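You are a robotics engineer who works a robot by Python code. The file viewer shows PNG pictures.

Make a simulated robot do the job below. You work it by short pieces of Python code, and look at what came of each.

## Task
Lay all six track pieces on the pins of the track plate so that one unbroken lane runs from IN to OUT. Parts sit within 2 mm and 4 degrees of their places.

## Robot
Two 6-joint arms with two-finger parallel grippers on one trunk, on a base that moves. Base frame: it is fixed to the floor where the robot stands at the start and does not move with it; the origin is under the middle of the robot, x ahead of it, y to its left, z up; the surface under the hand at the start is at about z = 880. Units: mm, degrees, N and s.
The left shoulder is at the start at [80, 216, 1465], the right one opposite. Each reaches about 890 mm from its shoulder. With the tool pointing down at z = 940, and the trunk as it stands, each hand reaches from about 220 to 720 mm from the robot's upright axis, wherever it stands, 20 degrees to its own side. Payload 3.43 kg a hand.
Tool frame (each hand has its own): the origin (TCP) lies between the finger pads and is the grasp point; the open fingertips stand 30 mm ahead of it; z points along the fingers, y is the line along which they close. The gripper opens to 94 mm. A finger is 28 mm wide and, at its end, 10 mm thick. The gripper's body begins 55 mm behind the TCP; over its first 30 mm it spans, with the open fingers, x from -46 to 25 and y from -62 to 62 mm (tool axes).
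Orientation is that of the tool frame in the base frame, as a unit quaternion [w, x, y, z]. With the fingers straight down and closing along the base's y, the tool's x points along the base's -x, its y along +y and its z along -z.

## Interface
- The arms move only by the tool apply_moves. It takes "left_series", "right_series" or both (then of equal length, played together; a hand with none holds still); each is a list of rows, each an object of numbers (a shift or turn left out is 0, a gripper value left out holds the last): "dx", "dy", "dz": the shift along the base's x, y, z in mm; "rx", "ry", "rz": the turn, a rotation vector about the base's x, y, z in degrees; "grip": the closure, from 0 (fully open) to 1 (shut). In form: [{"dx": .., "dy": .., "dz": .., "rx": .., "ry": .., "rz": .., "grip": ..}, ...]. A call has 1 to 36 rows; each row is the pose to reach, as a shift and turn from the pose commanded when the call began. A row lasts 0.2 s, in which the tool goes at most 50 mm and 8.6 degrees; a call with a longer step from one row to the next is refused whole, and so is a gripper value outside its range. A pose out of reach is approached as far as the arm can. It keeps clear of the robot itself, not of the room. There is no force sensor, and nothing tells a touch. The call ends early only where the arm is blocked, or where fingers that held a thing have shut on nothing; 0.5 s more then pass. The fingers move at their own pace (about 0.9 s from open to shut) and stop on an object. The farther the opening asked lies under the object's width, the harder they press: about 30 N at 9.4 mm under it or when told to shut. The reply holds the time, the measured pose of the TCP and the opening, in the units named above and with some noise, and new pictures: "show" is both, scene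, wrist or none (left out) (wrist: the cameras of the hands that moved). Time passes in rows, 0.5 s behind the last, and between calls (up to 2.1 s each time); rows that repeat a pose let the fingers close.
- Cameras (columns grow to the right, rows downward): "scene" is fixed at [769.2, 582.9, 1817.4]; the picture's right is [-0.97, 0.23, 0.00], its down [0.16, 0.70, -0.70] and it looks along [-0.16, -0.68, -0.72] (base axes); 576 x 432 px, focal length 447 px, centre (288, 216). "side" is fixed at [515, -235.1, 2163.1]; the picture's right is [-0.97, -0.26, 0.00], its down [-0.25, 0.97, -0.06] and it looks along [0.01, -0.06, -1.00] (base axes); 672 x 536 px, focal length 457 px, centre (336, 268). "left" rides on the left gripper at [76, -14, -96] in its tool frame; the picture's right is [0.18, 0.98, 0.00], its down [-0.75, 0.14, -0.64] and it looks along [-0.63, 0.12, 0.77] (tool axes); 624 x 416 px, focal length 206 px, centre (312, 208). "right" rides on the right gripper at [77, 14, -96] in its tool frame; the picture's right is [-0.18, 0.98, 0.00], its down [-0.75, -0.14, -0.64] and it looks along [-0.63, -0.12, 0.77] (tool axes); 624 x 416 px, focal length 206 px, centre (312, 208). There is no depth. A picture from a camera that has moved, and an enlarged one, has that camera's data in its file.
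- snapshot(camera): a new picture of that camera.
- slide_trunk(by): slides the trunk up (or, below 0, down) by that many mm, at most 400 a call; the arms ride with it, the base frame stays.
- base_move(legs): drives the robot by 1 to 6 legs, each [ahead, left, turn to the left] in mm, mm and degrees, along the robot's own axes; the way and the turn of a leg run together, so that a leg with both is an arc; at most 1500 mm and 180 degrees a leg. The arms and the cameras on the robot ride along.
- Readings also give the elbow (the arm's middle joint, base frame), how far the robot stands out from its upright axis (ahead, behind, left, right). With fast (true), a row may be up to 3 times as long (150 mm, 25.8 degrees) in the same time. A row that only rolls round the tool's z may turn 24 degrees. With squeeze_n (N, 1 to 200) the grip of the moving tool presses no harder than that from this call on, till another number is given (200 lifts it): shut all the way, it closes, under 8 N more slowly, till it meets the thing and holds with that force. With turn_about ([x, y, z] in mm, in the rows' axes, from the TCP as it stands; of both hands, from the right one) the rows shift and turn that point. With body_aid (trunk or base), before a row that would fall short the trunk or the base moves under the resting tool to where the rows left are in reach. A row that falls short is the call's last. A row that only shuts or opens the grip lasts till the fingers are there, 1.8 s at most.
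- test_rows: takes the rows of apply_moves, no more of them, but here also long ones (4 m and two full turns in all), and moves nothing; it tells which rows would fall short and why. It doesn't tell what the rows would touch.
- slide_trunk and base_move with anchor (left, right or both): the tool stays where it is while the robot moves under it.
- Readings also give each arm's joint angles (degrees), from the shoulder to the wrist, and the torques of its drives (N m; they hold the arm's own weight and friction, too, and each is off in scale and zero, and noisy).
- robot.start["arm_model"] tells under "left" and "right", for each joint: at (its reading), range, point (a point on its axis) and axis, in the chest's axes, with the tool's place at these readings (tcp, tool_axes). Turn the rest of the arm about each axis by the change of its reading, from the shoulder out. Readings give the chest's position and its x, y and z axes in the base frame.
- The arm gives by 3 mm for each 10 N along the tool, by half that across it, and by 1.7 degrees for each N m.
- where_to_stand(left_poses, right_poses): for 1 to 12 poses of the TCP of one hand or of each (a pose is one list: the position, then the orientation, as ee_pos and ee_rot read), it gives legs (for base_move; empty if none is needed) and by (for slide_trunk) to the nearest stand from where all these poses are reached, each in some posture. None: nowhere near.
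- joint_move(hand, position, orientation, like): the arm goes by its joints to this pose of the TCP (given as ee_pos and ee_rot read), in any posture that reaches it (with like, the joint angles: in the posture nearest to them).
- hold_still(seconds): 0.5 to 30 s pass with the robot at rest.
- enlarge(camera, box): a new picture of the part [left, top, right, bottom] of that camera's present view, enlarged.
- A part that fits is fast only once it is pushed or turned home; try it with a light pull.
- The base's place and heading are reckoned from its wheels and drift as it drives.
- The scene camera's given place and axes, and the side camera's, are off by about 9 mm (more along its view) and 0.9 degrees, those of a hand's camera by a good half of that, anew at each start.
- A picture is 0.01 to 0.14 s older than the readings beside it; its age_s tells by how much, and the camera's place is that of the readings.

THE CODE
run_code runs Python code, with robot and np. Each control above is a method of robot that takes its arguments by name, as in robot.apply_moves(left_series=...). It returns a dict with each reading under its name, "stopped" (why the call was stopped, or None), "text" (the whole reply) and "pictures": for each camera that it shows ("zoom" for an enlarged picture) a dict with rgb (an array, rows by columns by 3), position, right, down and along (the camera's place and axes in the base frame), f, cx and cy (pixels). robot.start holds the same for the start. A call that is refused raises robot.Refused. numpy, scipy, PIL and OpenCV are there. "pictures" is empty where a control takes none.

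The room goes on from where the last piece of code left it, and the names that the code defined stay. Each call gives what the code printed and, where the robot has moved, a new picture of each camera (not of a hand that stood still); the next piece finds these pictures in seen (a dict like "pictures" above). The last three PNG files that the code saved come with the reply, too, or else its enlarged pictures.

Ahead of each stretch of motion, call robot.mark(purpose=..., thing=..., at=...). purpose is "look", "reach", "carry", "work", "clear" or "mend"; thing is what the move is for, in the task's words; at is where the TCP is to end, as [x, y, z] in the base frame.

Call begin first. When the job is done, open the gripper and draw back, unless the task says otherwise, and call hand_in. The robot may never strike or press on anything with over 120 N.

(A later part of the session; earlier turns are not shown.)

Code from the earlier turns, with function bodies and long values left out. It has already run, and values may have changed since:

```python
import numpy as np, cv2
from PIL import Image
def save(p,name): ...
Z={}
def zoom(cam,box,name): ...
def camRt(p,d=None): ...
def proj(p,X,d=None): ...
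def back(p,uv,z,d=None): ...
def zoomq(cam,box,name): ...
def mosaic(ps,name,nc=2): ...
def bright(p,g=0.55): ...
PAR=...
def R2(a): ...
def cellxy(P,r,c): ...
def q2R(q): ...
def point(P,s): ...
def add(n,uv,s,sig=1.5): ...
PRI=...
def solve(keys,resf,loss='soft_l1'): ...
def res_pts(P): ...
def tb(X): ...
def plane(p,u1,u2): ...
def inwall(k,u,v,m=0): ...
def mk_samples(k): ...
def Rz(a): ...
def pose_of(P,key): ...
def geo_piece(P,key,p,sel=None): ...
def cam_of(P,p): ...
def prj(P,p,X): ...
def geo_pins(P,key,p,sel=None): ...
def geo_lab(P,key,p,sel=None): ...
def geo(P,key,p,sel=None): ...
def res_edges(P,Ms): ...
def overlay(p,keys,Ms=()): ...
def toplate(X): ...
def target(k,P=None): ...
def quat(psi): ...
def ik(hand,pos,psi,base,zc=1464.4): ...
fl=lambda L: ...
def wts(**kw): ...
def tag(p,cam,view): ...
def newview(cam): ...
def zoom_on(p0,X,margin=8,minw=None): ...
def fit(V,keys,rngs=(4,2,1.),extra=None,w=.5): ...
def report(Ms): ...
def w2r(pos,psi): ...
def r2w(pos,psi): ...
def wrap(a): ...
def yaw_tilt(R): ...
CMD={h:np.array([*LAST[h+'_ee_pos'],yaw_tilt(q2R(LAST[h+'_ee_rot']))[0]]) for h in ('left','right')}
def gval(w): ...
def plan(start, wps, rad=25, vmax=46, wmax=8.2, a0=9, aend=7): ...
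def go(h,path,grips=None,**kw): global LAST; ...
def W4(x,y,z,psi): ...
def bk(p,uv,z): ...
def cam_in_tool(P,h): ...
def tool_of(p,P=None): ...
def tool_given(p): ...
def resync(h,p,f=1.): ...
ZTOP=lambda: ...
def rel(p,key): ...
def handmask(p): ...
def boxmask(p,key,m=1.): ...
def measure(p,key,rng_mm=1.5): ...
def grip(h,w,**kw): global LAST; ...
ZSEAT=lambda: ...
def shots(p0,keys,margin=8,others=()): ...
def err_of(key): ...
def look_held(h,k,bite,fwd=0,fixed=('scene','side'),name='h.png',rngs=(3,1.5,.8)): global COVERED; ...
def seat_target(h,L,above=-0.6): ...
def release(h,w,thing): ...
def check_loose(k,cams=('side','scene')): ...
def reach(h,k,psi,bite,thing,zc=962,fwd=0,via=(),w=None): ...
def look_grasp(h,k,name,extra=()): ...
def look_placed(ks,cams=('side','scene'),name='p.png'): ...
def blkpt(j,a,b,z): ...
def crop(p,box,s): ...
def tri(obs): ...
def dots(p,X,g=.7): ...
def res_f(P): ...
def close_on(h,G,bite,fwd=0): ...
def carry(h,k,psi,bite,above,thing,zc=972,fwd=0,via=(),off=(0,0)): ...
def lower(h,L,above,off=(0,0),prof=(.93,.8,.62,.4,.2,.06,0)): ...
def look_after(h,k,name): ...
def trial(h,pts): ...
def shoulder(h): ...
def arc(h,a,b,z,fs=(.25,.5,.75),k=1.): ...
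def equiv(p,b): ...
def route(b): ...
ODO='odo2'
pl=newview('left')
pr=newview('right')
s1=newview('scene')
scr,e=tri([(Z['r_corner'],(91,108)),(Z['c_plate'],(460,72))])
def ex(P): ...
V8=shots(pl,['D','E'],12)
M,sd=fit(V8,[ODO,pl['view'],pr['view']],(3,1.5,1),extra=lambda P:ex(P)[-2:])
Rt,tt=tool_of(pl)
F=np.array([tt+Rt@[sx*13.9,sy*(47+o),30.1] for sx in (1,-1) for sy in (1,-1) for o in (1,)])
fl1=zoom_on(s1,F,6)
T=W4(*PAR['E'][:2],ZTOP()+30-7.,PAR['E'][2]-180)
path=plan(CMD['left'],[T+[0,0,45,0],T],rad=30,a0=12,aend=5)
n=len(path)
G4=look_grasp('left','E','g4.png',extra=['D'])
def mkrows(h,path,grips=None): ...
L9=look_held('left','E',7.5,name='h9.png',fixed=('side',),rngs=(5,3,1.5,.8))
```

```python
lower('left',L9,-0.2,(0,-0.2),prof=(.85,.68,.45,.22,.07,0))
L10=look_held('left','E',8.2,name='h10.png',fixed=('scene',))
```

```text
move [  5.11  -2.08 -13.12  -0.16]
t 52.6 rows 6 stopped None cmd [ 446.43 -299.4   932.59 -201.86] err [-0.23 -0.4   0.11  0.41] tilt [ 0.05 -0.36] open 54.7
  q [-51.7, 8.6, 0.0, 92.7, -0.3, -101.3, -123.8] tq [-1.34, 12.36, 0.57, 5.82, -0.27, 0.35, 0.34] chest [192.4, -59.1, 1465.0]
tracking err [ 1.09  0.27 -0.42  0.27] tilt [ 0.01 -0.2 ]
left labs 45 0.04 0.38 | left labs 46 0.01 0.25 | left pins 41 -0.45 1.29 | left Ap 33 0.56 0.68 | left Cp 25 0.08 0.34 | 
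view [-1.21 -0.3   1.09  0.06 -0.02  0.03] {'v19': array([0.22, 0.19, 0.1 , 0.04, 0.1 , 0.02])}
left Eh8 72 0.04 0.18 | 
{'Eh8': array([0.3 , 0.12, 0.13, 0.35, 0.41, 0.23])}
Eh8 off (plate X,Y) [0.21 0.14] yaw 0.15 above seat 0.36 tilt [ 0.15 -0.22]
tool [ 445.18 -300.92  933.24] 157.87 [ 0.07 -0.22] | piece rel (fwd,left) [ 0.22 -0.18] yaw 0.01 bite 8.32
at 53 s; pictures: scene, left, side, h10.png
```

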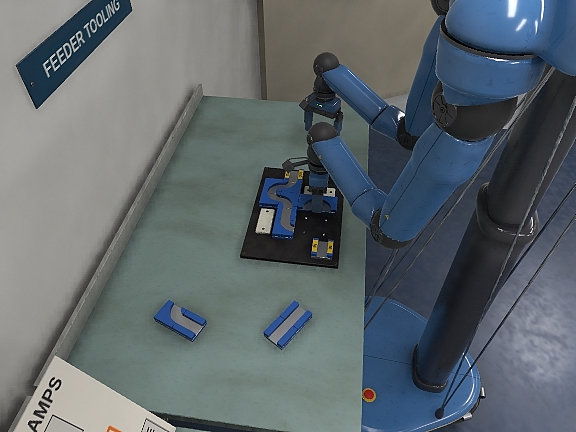

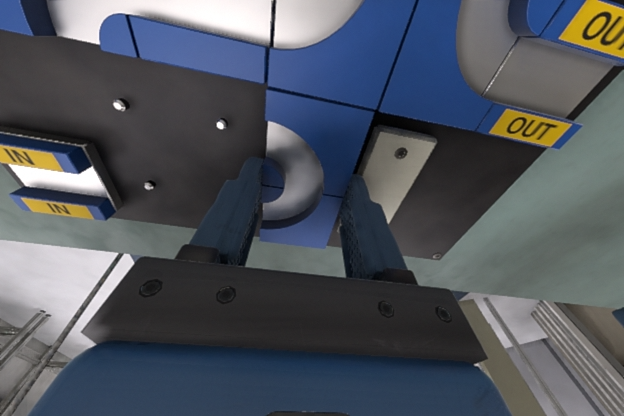

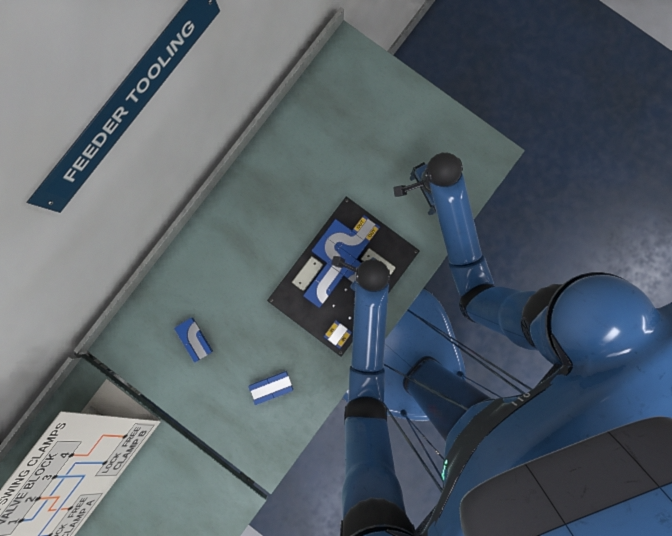

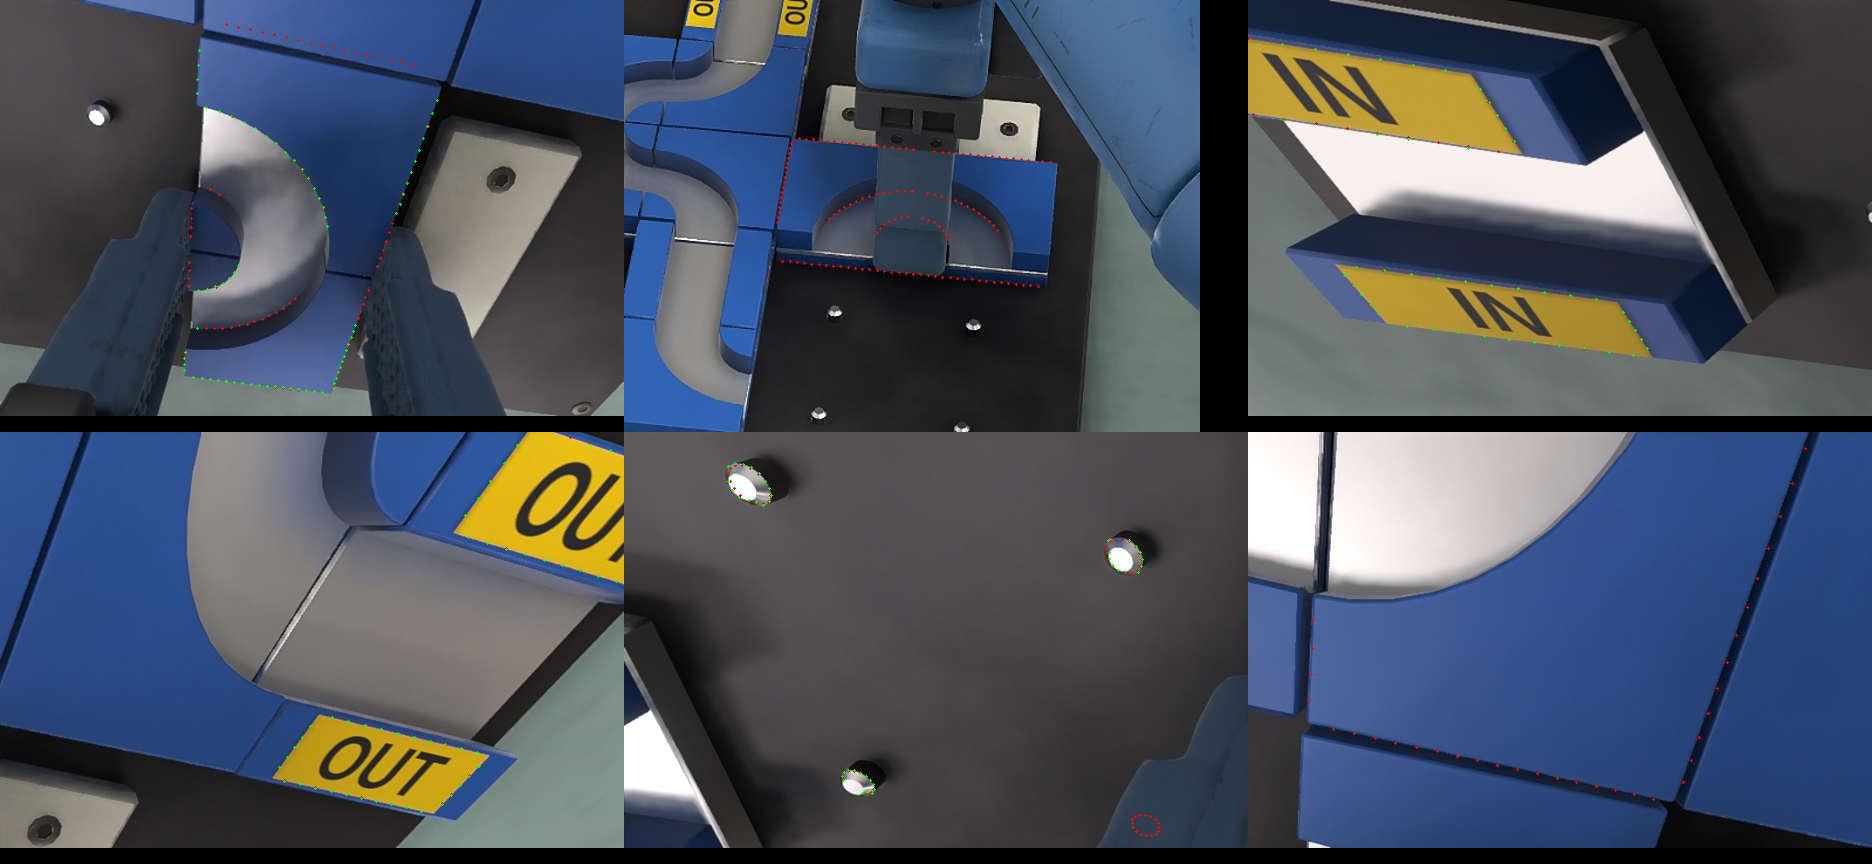

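```python
check_loose('F')
release('left',62,'track piece (U-turn)')
TF=W4(*PAR['F'][:2],ZTOP()+23,PAR['F'][2])
reach('left','F',PAR['F'][2],8.0,'track piece (straight)',zc=966,w=72,via=arc('left',CMD['left'],TF,964,k=.7))
G5=look_grasp('left','F','g5.png')
VB4=look_placed(['B','A','C','E'],cams=('side',),name='p4.png')
```

```text
side Fchk 90 0.02 0.77 | scene Fchk 129 0.01 0.25 | 
F moved by [0.09 0.13 0.02]
t 53.4 open 61.8 None [446.3, -299.9, 932.6] [-1.24, 10.86, 0.42, 5.28, -0.29, 0.26, 0.35]
t 56.7 rows 15 stopped None cmd [ 621.09   57.71  920.78 -143.92] err [-0.49  0.39 -0.68 -0.08] tilt [-0.18  0.18] open 71.6
  q [16.8, -14.1, 0.0, 114.6, 0.1, -100.6, -134.8] tq [-1.84, 3.44, 0.85, 4.96, -0.3, 0.34, 0.36] chest [192.2, -58.7, 1465.0]
tracking err [ 0.56  1.52  0.21 -0.07] tilt [-0.14  0.13]
left F 87 -0.07 0.42 | 
[-0.8  -1.65  0.53 -0.04  0.01 -0.14] {'v20': array([0.34, 0.33, 0.29, 0.14, 0.13, 0.1 ])}
tool [623.12  54.32 921.57] -144.71 [-0.18  0.14] | piece rel (fwd,left) [-0.35  0.18] yaw 0.21 bite 7.21
side Bp 31 0.03 0.49 | side Ap 61 -0.0 0.19 | side Cp 47 0.01 0.14 | side Ep 61 -0.03 0.16 | 
Bp off (plate X,Y) [ 0.29 -0.49] yaw 0.15 above seat -0.05 tilt [-0.34  0.05]
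   sd [0.3  0.29 0.4  1.95 0.75 0.98]
Ap off (plate X,Y) [ 0.07 -0.42] yaw 0.68 above seat -0.03 tilt [-0.02  0.11]
   sd [0.29 0.38 0.25 1.79 0.91 0.89]
Cp off (plate X,Y) [0.07 0.13] yaw 0.47 above seat -0.03 tilt [0.01 0.01]
   sd [0.34 0.32 0.18 1.96 0.98 0.99]
Ep off (plate X,Y) [ 0.03 -0.36] yaw -0.33 above seat 0.42 tilt [-0.08  0.16]
   sd [0.34 0.31 0.17 1.87 0.96 0.95]
at 57 s; pictures: scene, left, side, g5.png
```

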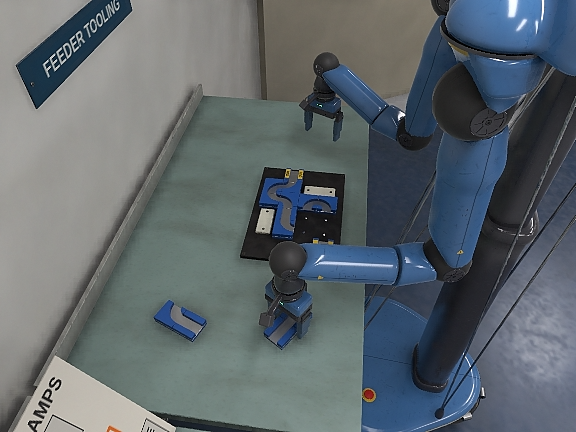

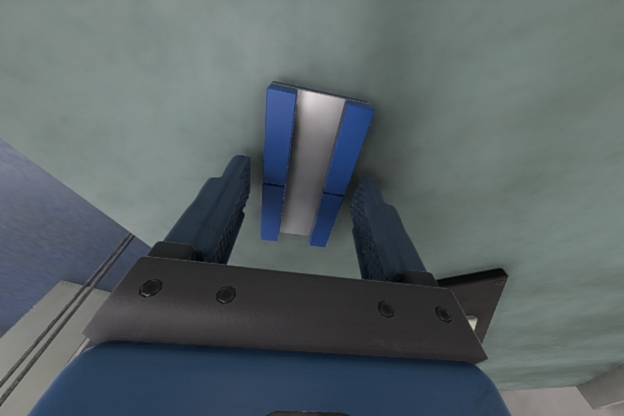

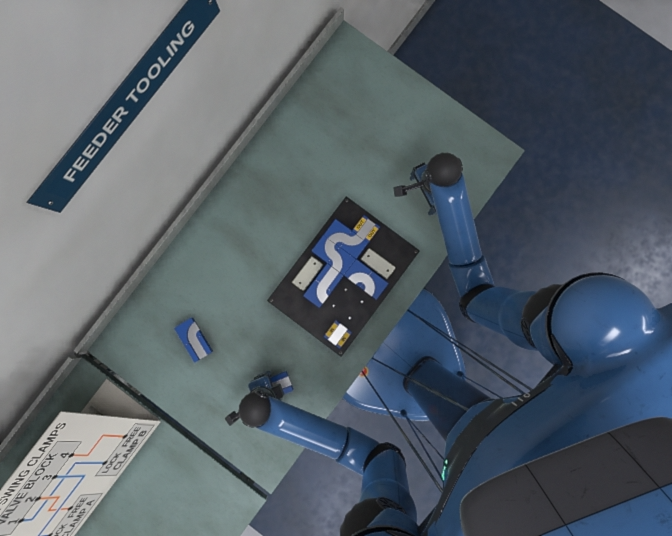

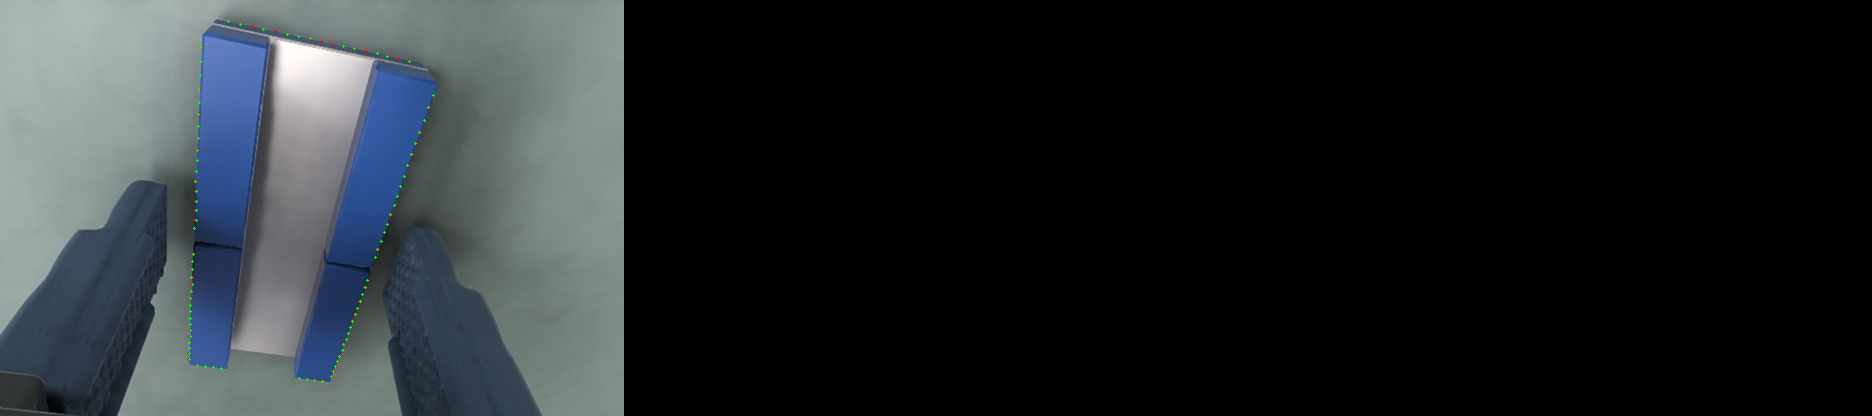

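```python
VB4=look_placed(['B','A','C','E'],name='p4.png')
close_on('left',G5,7.2)
tf=target('F'); TT=W4(*tf[:2],0,tf[2])
carry('left','F',tf[2],7.8,23,'track piece (straight)',zc=972,via=arc('left',CMD['left'],TT,972,k=.8))
L11=look_held('left','F',7.8,name='h11.png',fixed=('scene',))
```

```text
side Bp 31 0.17 0.52 | side Ap 61 0.02 0.15 | side Cp 52 0.03 0.13 | side Ep 62 -0.05 0.29 | scene Bp 73 0.03 0.23 | scene Ap 93 -0.13 0.17 | scene Cp 110 -0.05 0.26 | scene Ep 111 -0.03 0.21 | 
Bp off (plate X,Y) [ 0.43 -0.42] yaw 0.06 above seat -0.42 tilt [-0.05 -0.22]
   sd [0.11 0.21 0.27 0.23 0.45 0.42]
Ap off (plate X,Y) [ 0.1 -0.4] yaw 0.63 above seat -0.47 tilt [-0.12  0.06]
   sd [0.11 0.16 0.21 0.18 0.39 0.32]
Cp off (plate X,Y) [0.04 0.16] yaw 0.40 above seat -0.20 tilt [ 0.2  -0.03]
   sd [0.14 0.2  0.11 0.36 0.36 0.56]
Ep off (plate X,Y) [ 0.07 -0.39] yaw -0.32 above seat -0.52 tilt [ 0.13 -0.02]
   sd [0.12 0.12 0.16 0.13 0.26 0.22]
trim [0.39 0.06 0.01 0.21]
t 57.7 open 54.6 None [620.7, 58.0, 919.7] [-1.61, 4.2, 0.63, 5.16, -0.28, 0.21, 0.35]
t 60.9 rows 14 stopped None cmd [ 451.   -210.84  956.4  -111.7 ] err [ 1.3  -0.96 -1.    0.1 ] tilt [-0.13  0.19] open 54.6
  q [-47.3, -3.9, 0.0, 111.4, 0.1, -107.5, -38.4] tq [-0.73, 7.46, 0.77, 5.9, -0.19, 0.3, 0.29] chest [192.4, -58.9, 1465.0]
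tracking err [ 1.99  0.35 -1.03 -0.08] tilt [-0.02  0.06]
left labs 38 -0.2 0.9 | left pins 10 -0.2 2.07 | left Bp 31 -0.09 0.25 | left Cp 115 0.06 0.58 | left Ep 38 -0.13 0.25 | 
view [-1.35 -1.71  0.98  0.01 -0.03 -0.07] {'v21': array([0.16, 0.18, 0.2 , 0.06, 0.05, 0.04])}
left Fh9 44 -0.06 0.26 | 
{'Fh9': array([0.17, 0.18, 0.13, 0.38, 0.68, 0.5 ])}
Fh9 off (plate X,Y) [ 0.86 -0.29] yaw -0.08 above seat 23.33 tilt [0.   0.27]
tool [ 451.31 -213.8   956.34] -112.42 [-0.01  0.03] | piece rel (fwd,left) [-0.73 -0.19] yaw 0.06 bite 8.2
at 61 s; pictures: scene, left, side, h11.png
```

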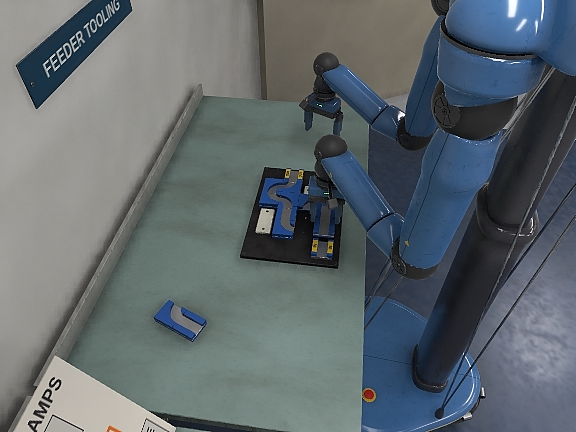

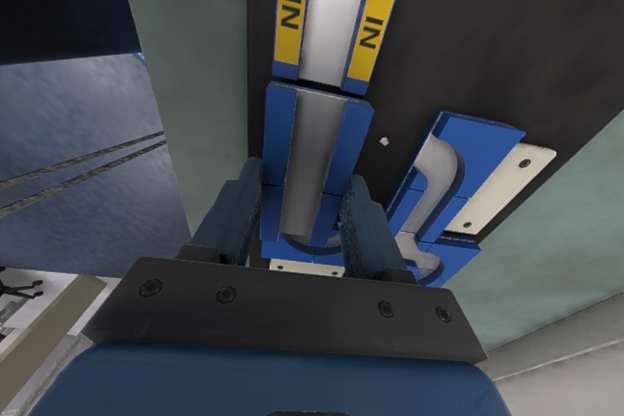

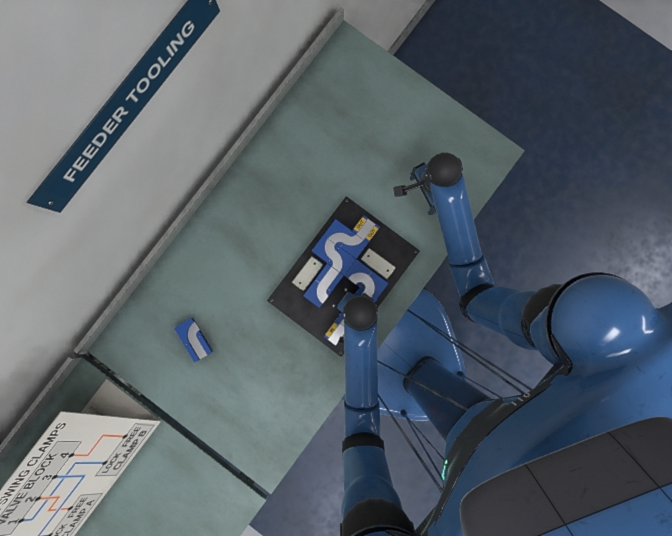

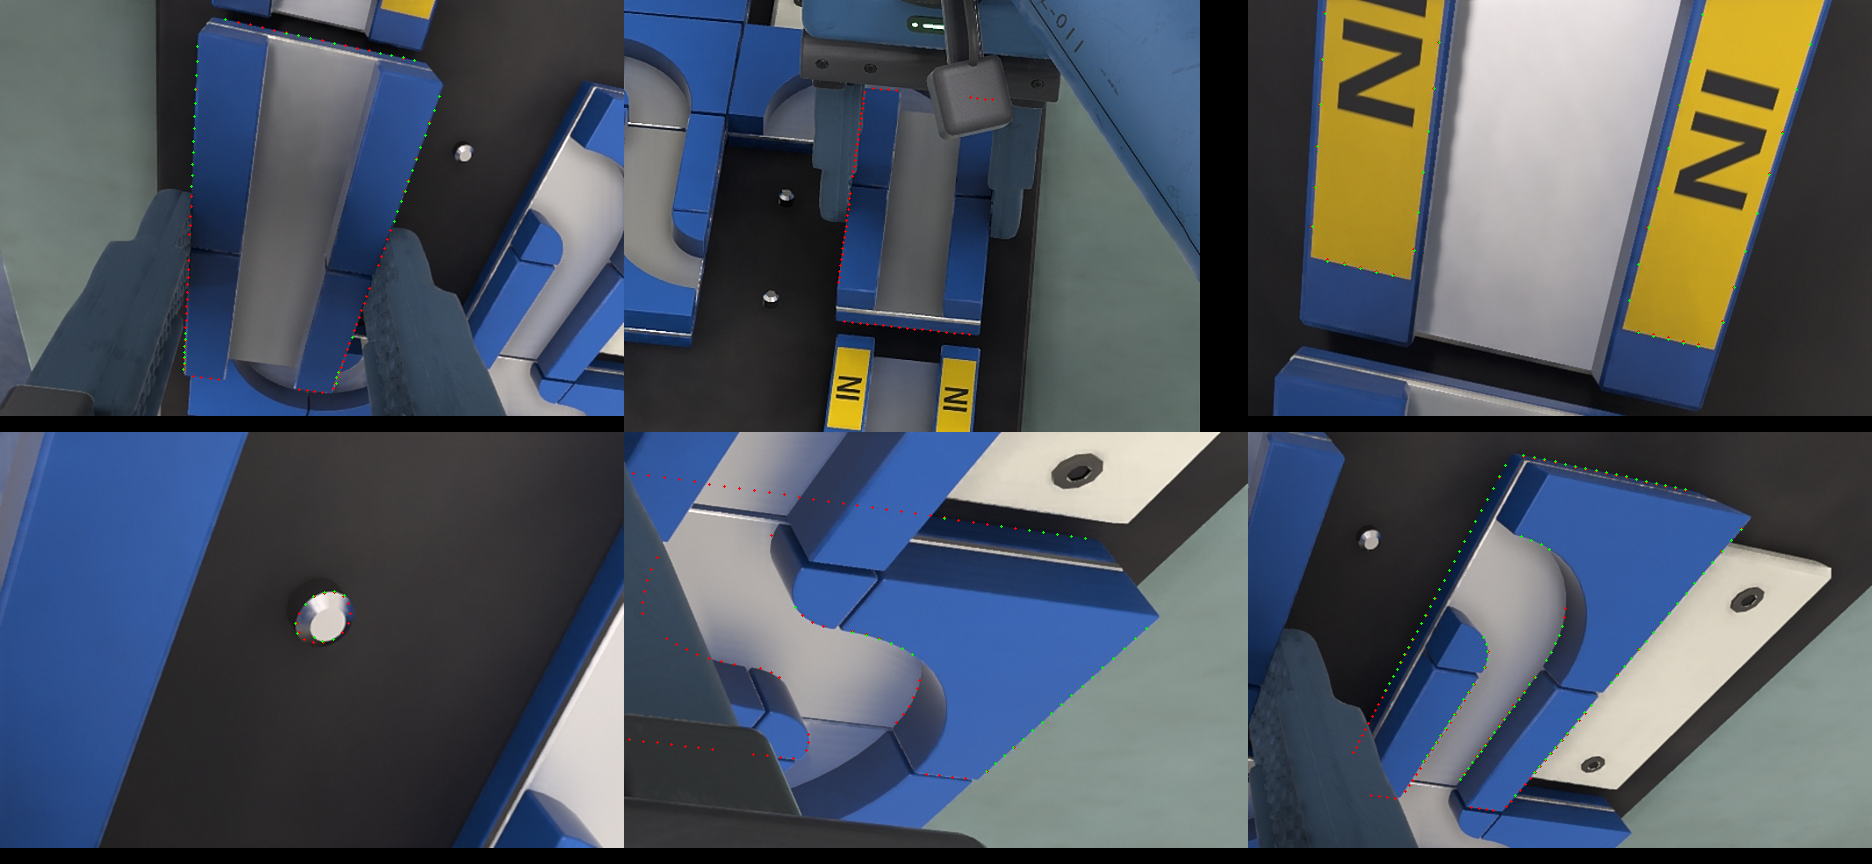

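```python
lower('left',L11,-0.6,(-0.3,-0.1),prof=(.93,.8,.62,.42,.25,.12,.04,0))
L12=look_held('left','F',8.2,name='h12.png',fixed=('scene',))
```

```text
move [ -1.01   0.61 -23.93   0.08]
t 62.8 rows 8 stopped None cmd [ 450.   -210.23  932.47 -111.62] err [ 0.9  -1.47 -0.07 -0.14] tilt [-0.16  0.03] open 54.6
  q [-47.6, -4.8, 0.0, 108.0, 0.0, -103.1, -38.2] tq [-1.35, 5.3, 0.55, 5.12, 0.18, -0.21, 0.36] chest [192.7, -59.1, 1465.0]
tracking err [ 1.46  0.87  0.71 -0.3 ] tilt [-0.2  -0.09]
left labs 36 -0.32 0.74 | left pins 12 -0.47 2.0 | left Bp 17 -0.05 0.52 | left Cp 114 -0.01 0.61 | left Ep 17 -0.43 0.55 | 
view [-0.92 -2.08 -0.    0.1   0.1  -0.01] {'v22': array([0.19, 0.17, 0.21, 0.07, 0.08, 0.04])}
left Fh10 37 -0.06 0.16 | 
{'Fh10': array([0.19, 0.27, 0.14, 0.38, 0.69, 0.52])}
Fh10 off (plate X,Y) [-0.54  0.4 ] yaw -0.10 above seat 0.33 tilt [ 0.03 -0.16]
tool [ 450.08 -212.89  933.07] -112.5 [-0.11  0.01] | piece rel (fwd,left) [-1.05 -0.11] yaw 0.13 bite 8.46
at 63 s; pictures: scene, left, side, h12.png
```

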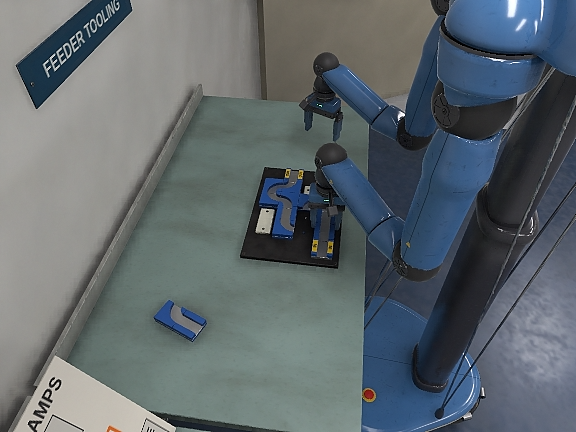

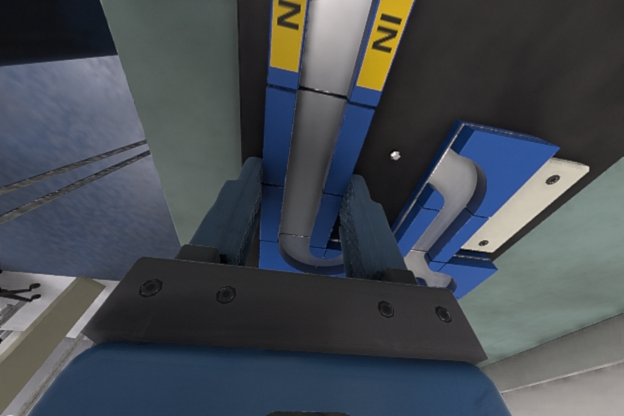

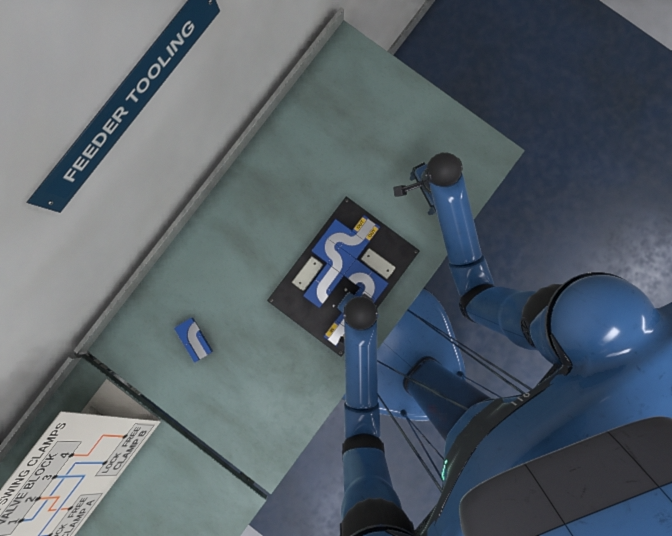

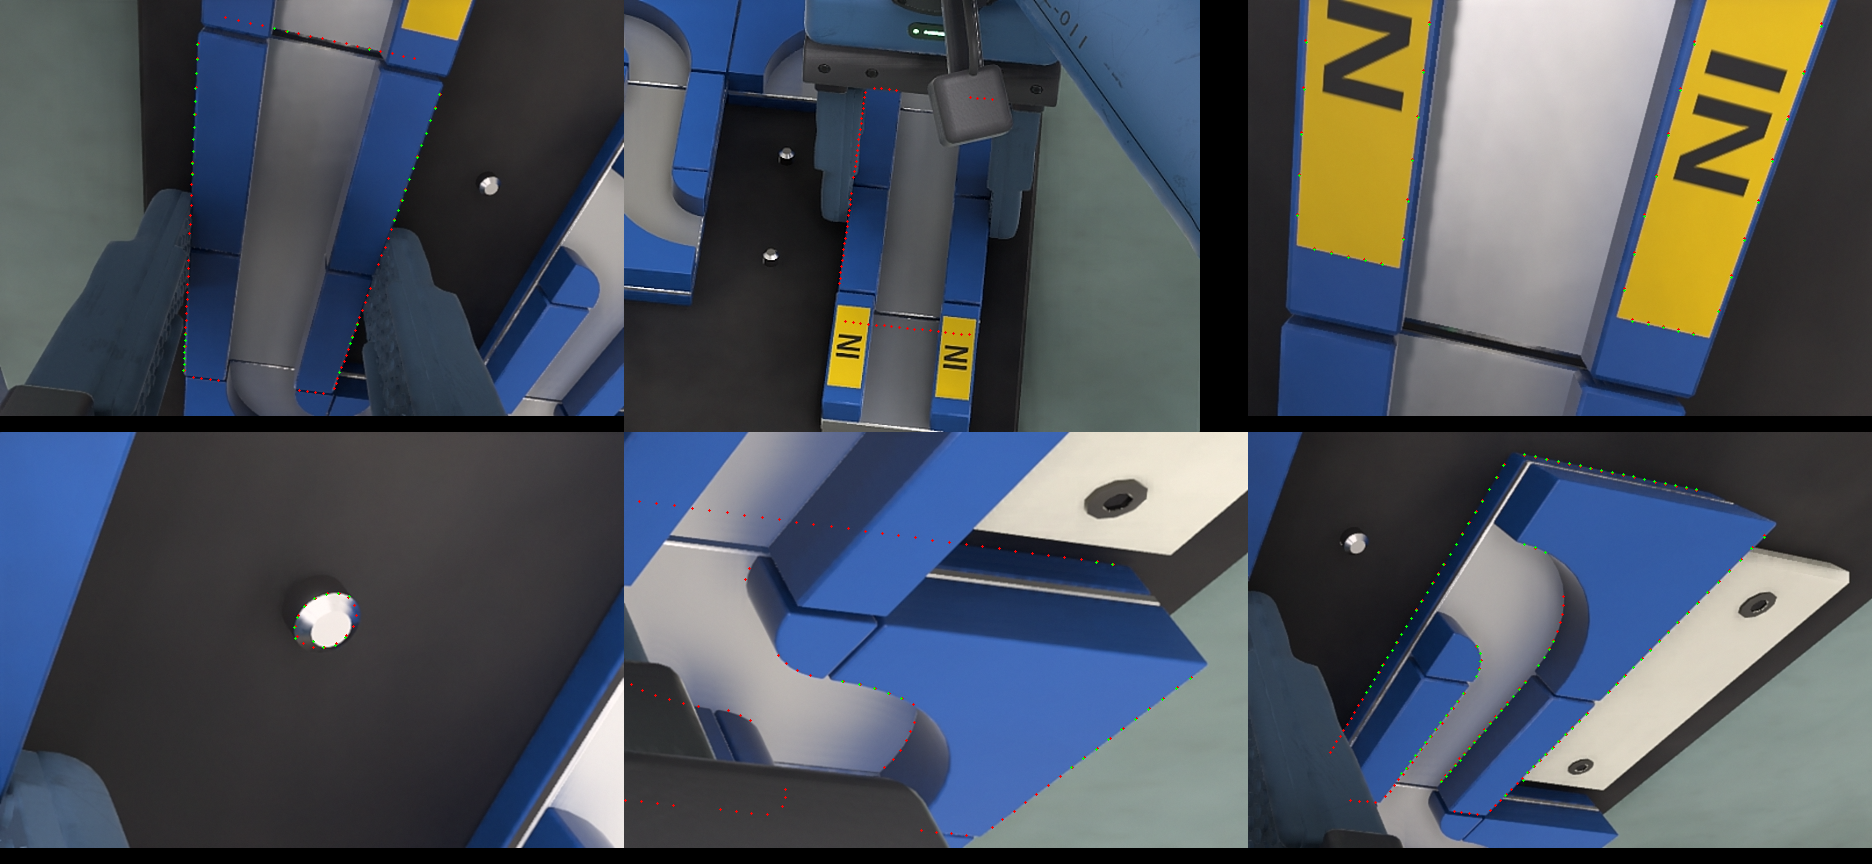

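```python
check_loose('D')
release('left',70,'track piece (straight)')
reach('left','D',PAR['D'][2],4.0,'track piece (right bend)',zc=966)
G6=look_grasp('left','D','g6.png')
VB5=look_placed(['B','A','C','E','F'],cams=('side',),name='p5.png')
```

```text
side Dchk 120 -0.16 0.36 | scene Dchk 124 -0.12 0.18 | 
D moved by [-0.02 -0.05 -0.03]
t 63.6 open 69.8 None [450.5, -209.5, 932.5] [-0.86, 7.34, 0.79, 5.26, -0.2, 0.23, 0.34]
t 67.2 rows 16 stopped None cmd [863.9  -12.69 924.78 -43.17] err [-0.2   0.59  0.32  0.1 ] tilt [-0.02  0.26] open 69.8
  q [13.5, 27.5, 0.0, 63.5, 0.1, -91.2, -30.6] tq [-1.42, 16.6, 0.68, 5.51, -0.25, 0.16, 0.36] chest [192.5, -58.7, 1465.1]
tracking err [-0.65  0.67  0.86  0.03] tilt [-0.07  0.12]
left D 113 0.03 0.49 | 
[ 0.95 -0.32 -0.66  0.05  0.03 -0.04] {'v23': array([0.32, 0.34, 0.29, 0.13, 0.13, 0.1 ])}
tool [865.83 -18.08 924.92] -43.76 [-0.02  0.15] | piece rel (fwd,left) [ 0.1  -0.43] yaw 0.01 bite 3.87
side Bp 32 0.06 0.42 | side Ap 61 0.02 0.19 | side Cp 50 -0.01 0.14 | side Ep 61 -0.03 0.15 | side Fp 68 0.0 0.17 | 
Bp off (plate X,Y) [ 0.29 -0.63] yaw 0.16 above seat -0.14 tilt [-0.55  0.08]
   sd [0.3  0.28 0.39 1.95 0.75 0.98]
Ap off (plate X,Y) [ 0.07 -0.43] yaw 0.68 above seat 0.02 tilt [-0.04  0.09]
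   sd [0.29 0.38 0.25 1.79 0.91 0.89]
Cp off (plate X,Y) [0.07 0.14] yaw 0.47 above seat -0.04 tilt [0.02 0.02]
   sd [0.34 0.31 0.18 1.95 0.97 0.98]
Ep off (plate X,Y) [ 0.03 -0.36] yaw -0.34 above seat 0.43 tilt [-0.07  0.14]
   sd [0.34 0.31 0.17 1.87 0.96 0.95]
Fp off (plate X,Y) [-0.38 -0.  ] yaw 0.39 above seat 0.02 tilt [0.03 0.02]
   sd [0.81 1.86 0.13 1.82 0.95 0.99]
at 67 s; pictures: scene, left, side, g6.png
```

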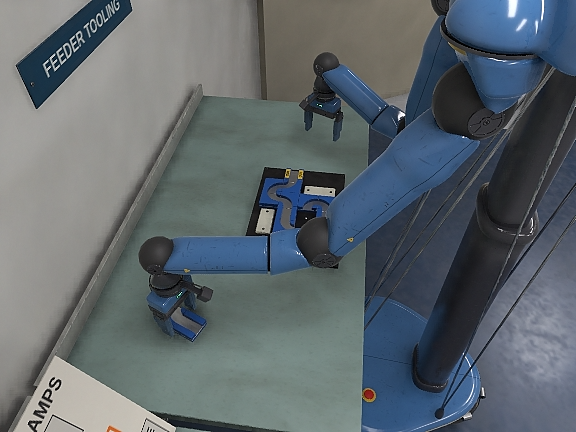

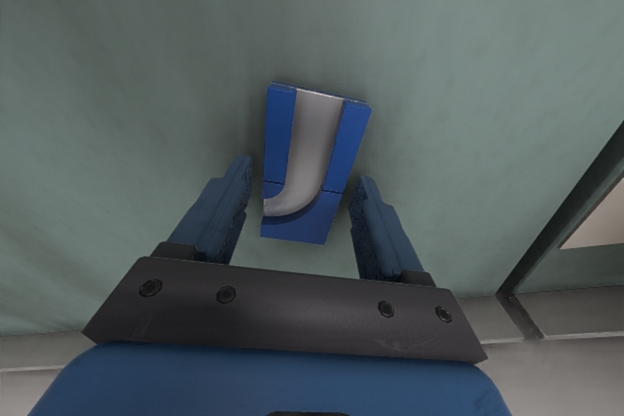

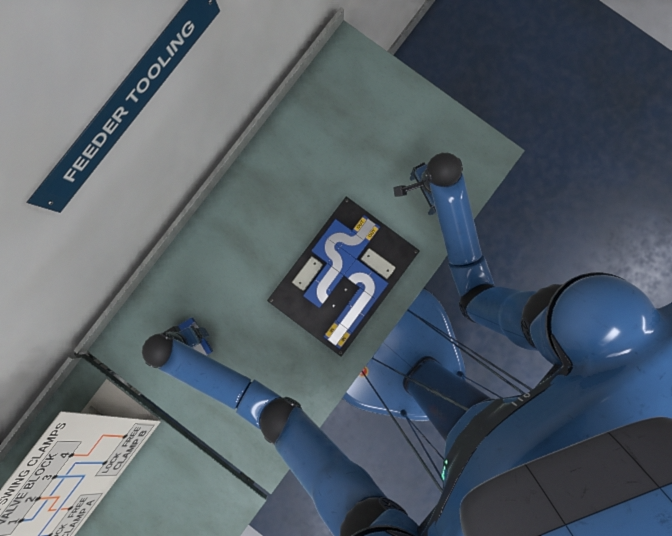

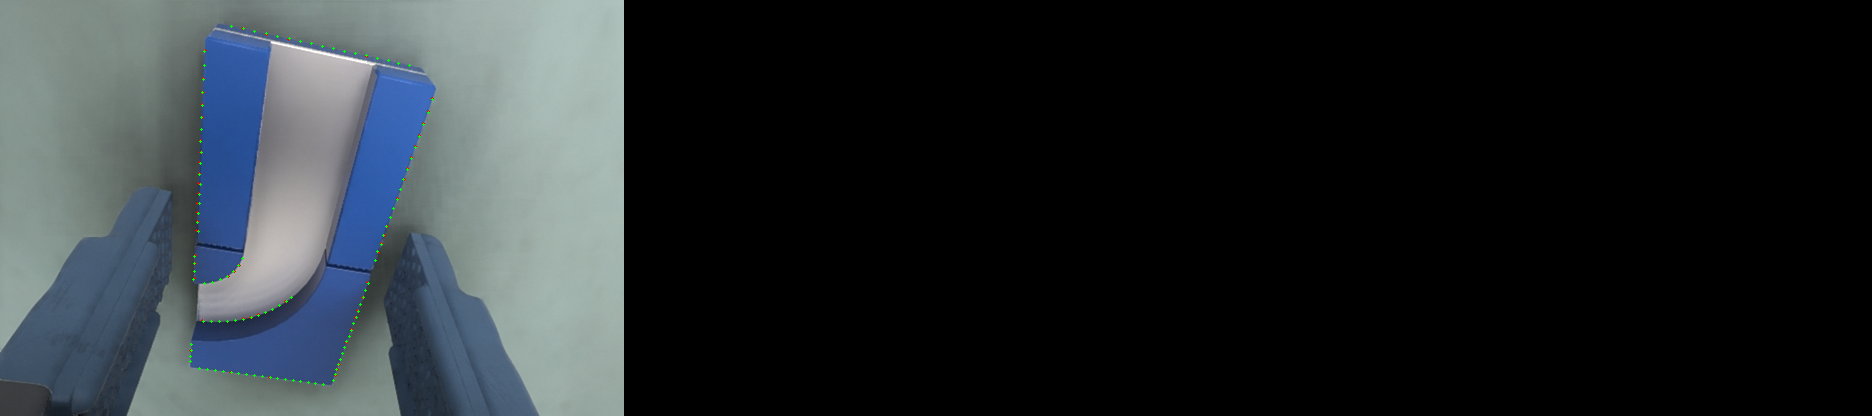

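```python
close_on('left',G6,3.9)
carry('left','D',target('D')[2]+.3,4.3,23,'track piece (right bend)',zc=976)
L13=look_held('left','D',4.3,name='h13.png',fixed=('scene',))
```

```text
trim [-0.23 -0.38 -0.03  0.01]
t 68.0 open 54.7 None [863.1, -12.3, 923.6] [-1.53, 17.27, 0.71, 4.68, -0.18, 0.16, 0.35]
t 72.3 rows 20 stopped None cmd [ 502.99 -231.53  959.9    68.6 ] err [ 0.01  0.53 -0.1   0.05] tilt [0. 0.] open 54.6
  q [-40.5, 1.7, 0.0, 105.9, 0.0, -107.7, 135.1] tq [-0.88, 9.11, 0.79, 5.98, -0.12, 0.33, 0.27] chest [192.4, -58.8, 1465.1]
tracking err [0.79 0.11 0.43 0.03] tilt [ 0. -0.]
left labs 22 -0.01 0.22 | left Bp 28 -0.16 0.33 | left Cp 50 0.09 0.41 | left Ep 26 0.15 0.26 | left Fp 39 0.08 0.39 | 
view [-1.11  0.3   0.26 -0.    0.15 -0.12] {'v24': array([0.3 , 0.22, 0.12, 0.06, 0.09, 0.04])}
left Dh11 41 -0.04 0.21 | 
{'Dh11': array([0.35, 0.42, 0.44, 0.62, 0.51, 0.54])}
Dh11 off (plate X,Y) [-0.58  0.99] yaw 0.06 above seat 23.72 tilt [ 0.2  -0.32]
tool [ 502.11 -233.29  960.56] 67.93 [0.   0.15] | piece rel (fwd,left) [0.79 0.06] yaw -0.14 bite 4.37
at 72 s; pictures: scene, left, side, h13.png
```

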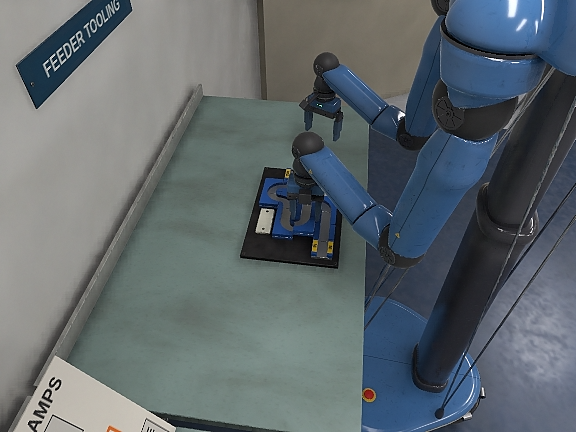

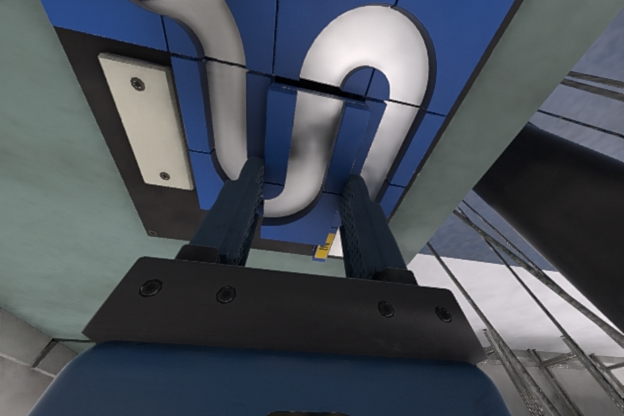

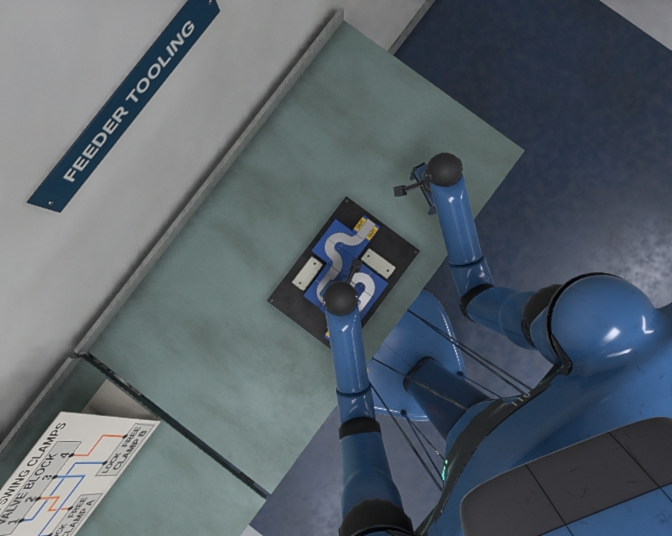

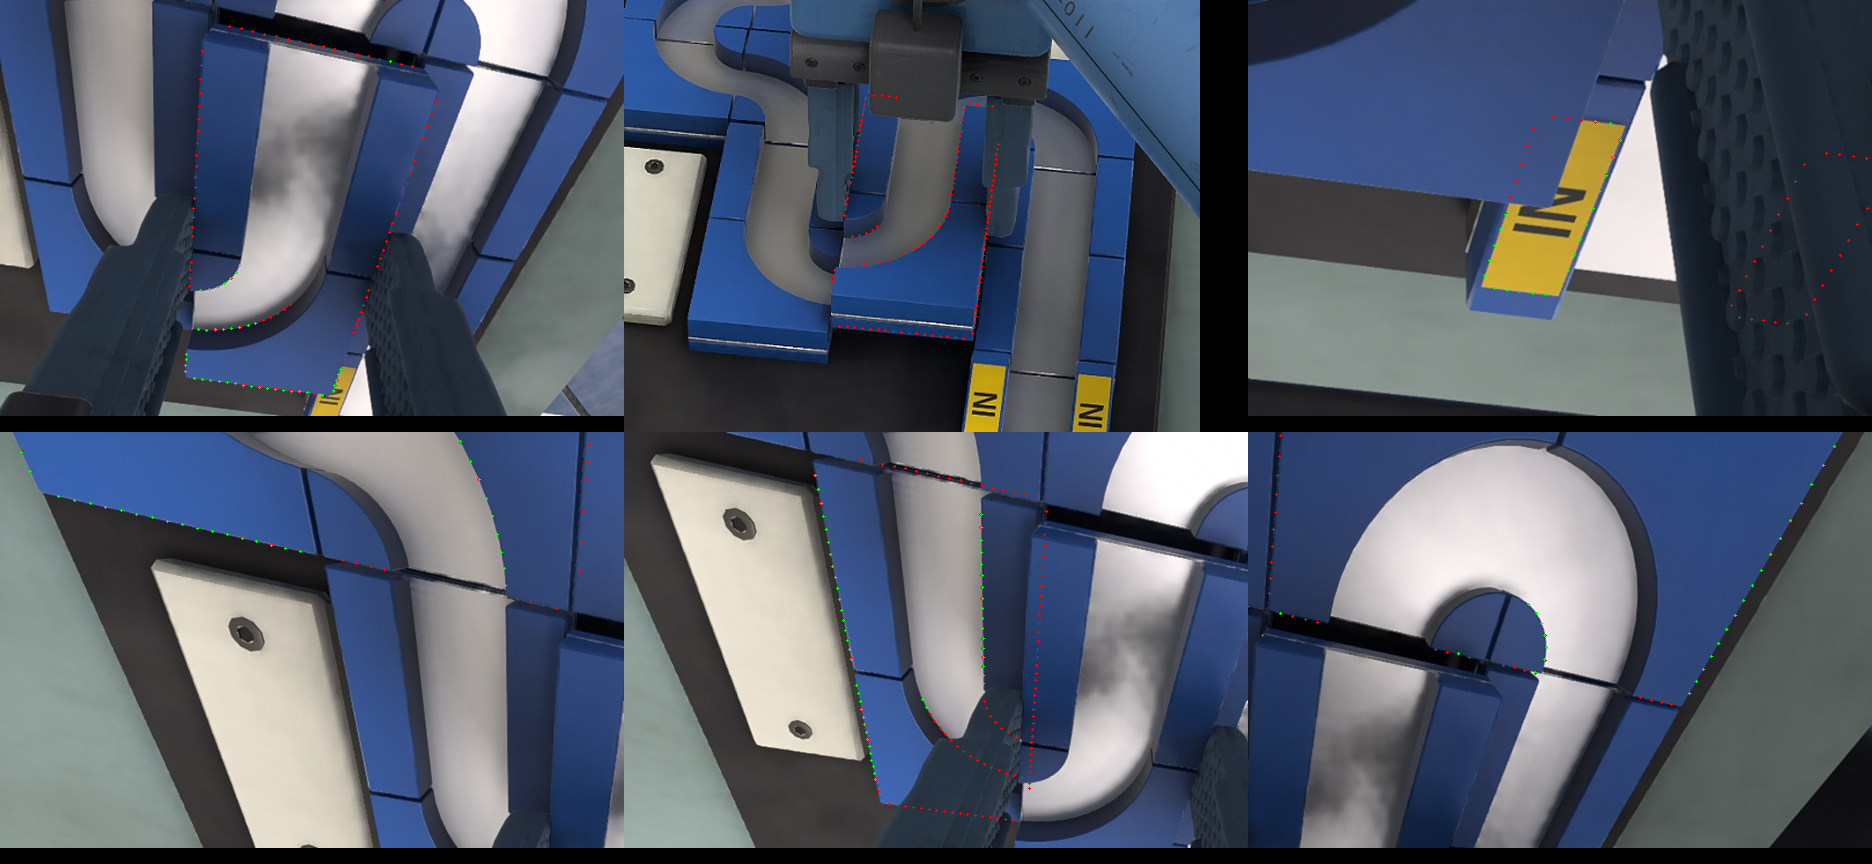

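```python
key=L13['key']; Rt,tt=tool_of(L13['p0']); psi=yaw_tilt(Rt)[0]
def ex(P):
    q=P[key]; d=R2(-psi)@(q[:2]-tt[:2]); return np.array([(d[0]-.2)/.4,(d[1]+.15)/.15,(q[2]-psi-.04)/.08])
M,sd=fit(L13['Vh']+L13['Vf'],[key],(1.5,1,.8),extra=ex); report(M); err_of(key); rel(L13['p0'],key); print(sd)
PAR['Dx']=PAR[key].copy(); PRI['Dx']=(PAR[key].copy(),[3,3,.2,.3,.2,.2])
M2,sd=fit([(L13['Vf'][0][0],'Dx')],['Dx'],(1.5,1,.8)); report(M2); err_of('Dx'); print(sd)
Image.fromarray(cv2.resize(overlay(L13['Vf'][0][0],[],M2),None,fx=2,fy=2,interpolation=cv2.INTER_CUBIC)).save('x13.png')
```

```text
left Dh11 41 -0.16 0.32 | scene Dh11 60 0.07 0.42 | 
Dh11 off (plate X,Y) [-0.49  1.39] yaw 0.24 above seat 23.21 tilt [ 0.17 -0.39]
tool [ 502.11 -233.29  960.56] 67.93 [0.   0.15] | piece rel (fwd,left) [ 1.19 -0.02] yaw 0.04 bite 3.86
{'Dh11': array([0.12, 0.12, 0.07, 0.23, 0.32, 0.32])}
scene Dx 64 0.01 0.47 | 
Dx off (plate X,Y) [-0.51  1.5 ] yaw 0.24 above seat 23.23 tilt [ 0.15 -0.37]
{'Dx': array([0.17, 0.34, 0.15, 0.3 , 0.19, 0.18])}
at 72 s; pictures: x13.png
```

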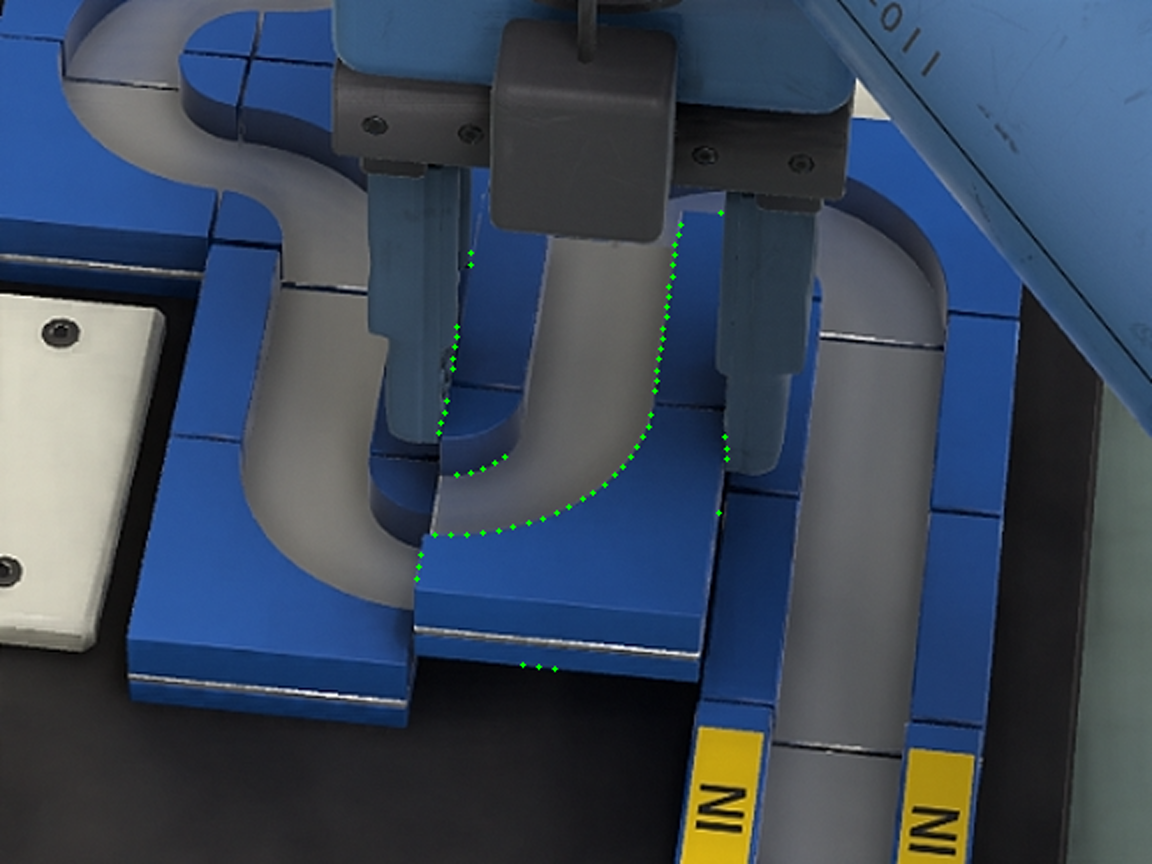

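```python
T=CMD['left']+np.r_[R2(PAR['plate'][2]-PAR[ODO][2])@[.35,-1.1],-19.1,0.05]
go('left',np.array([T+[0,0,19.1*f,0] for f in (.93,.8,.62,.4,.2,.06,0)]))
L14=look_held('left','D',4.2,fwd=.8,name='h14.png',fixed=('scene',))
```

```text
t 74.0 rows 7 stopped None cmd [ 502.9  -232.68  940.8    68.65] err [ 0.4  -0.62 -0.2   0.  ] tilt [0. 0.] open 54.6
  q [-40.6, 1.5, 0.0, 102.7, 0.0, -104.2, 135.2] tq [-1.66, 8.69, 0.85, 5.55, -0.31, 0.45, 0.41] chest [192.5, -58.8, 1465.1]
tracking err [-0.34  0.44 -0.11 -0.1 ] tilt [0.06 0.07]
left labs 17 0.08 0.29 | left Bp 28 -0.11 0.42 | left Cp 46 0.1 0.39 | left Ep 29 0.16 0.25 | left Fp 37 0.13 0.38 | 
view [ 0.04 -0.7   1.18 -0.09  0.11 -0.13] {'v25': array([0.26, 0.21, 0.12, 0.07, 0.08, 0.05])}
left Dh12 29 -0.04 0.16 | 
{'Dh12': array([0.53, 0.78, 0.56, 0.89, 0.55, 0.56])}
Dh12 off (plate X,Y) [ 0.14 -0.88] yaw -0.05 above seat 4.86 tilt [ 0.21 -0.31]
tool [ 502.09 -235.27  941.73] 67.85 [-0.03  0.18] | piece rel (fwd,left) [0.75 0.09] yaw -0.17 bite 4.34
at 74 s; pictures: scene, left, side, h14.png
```

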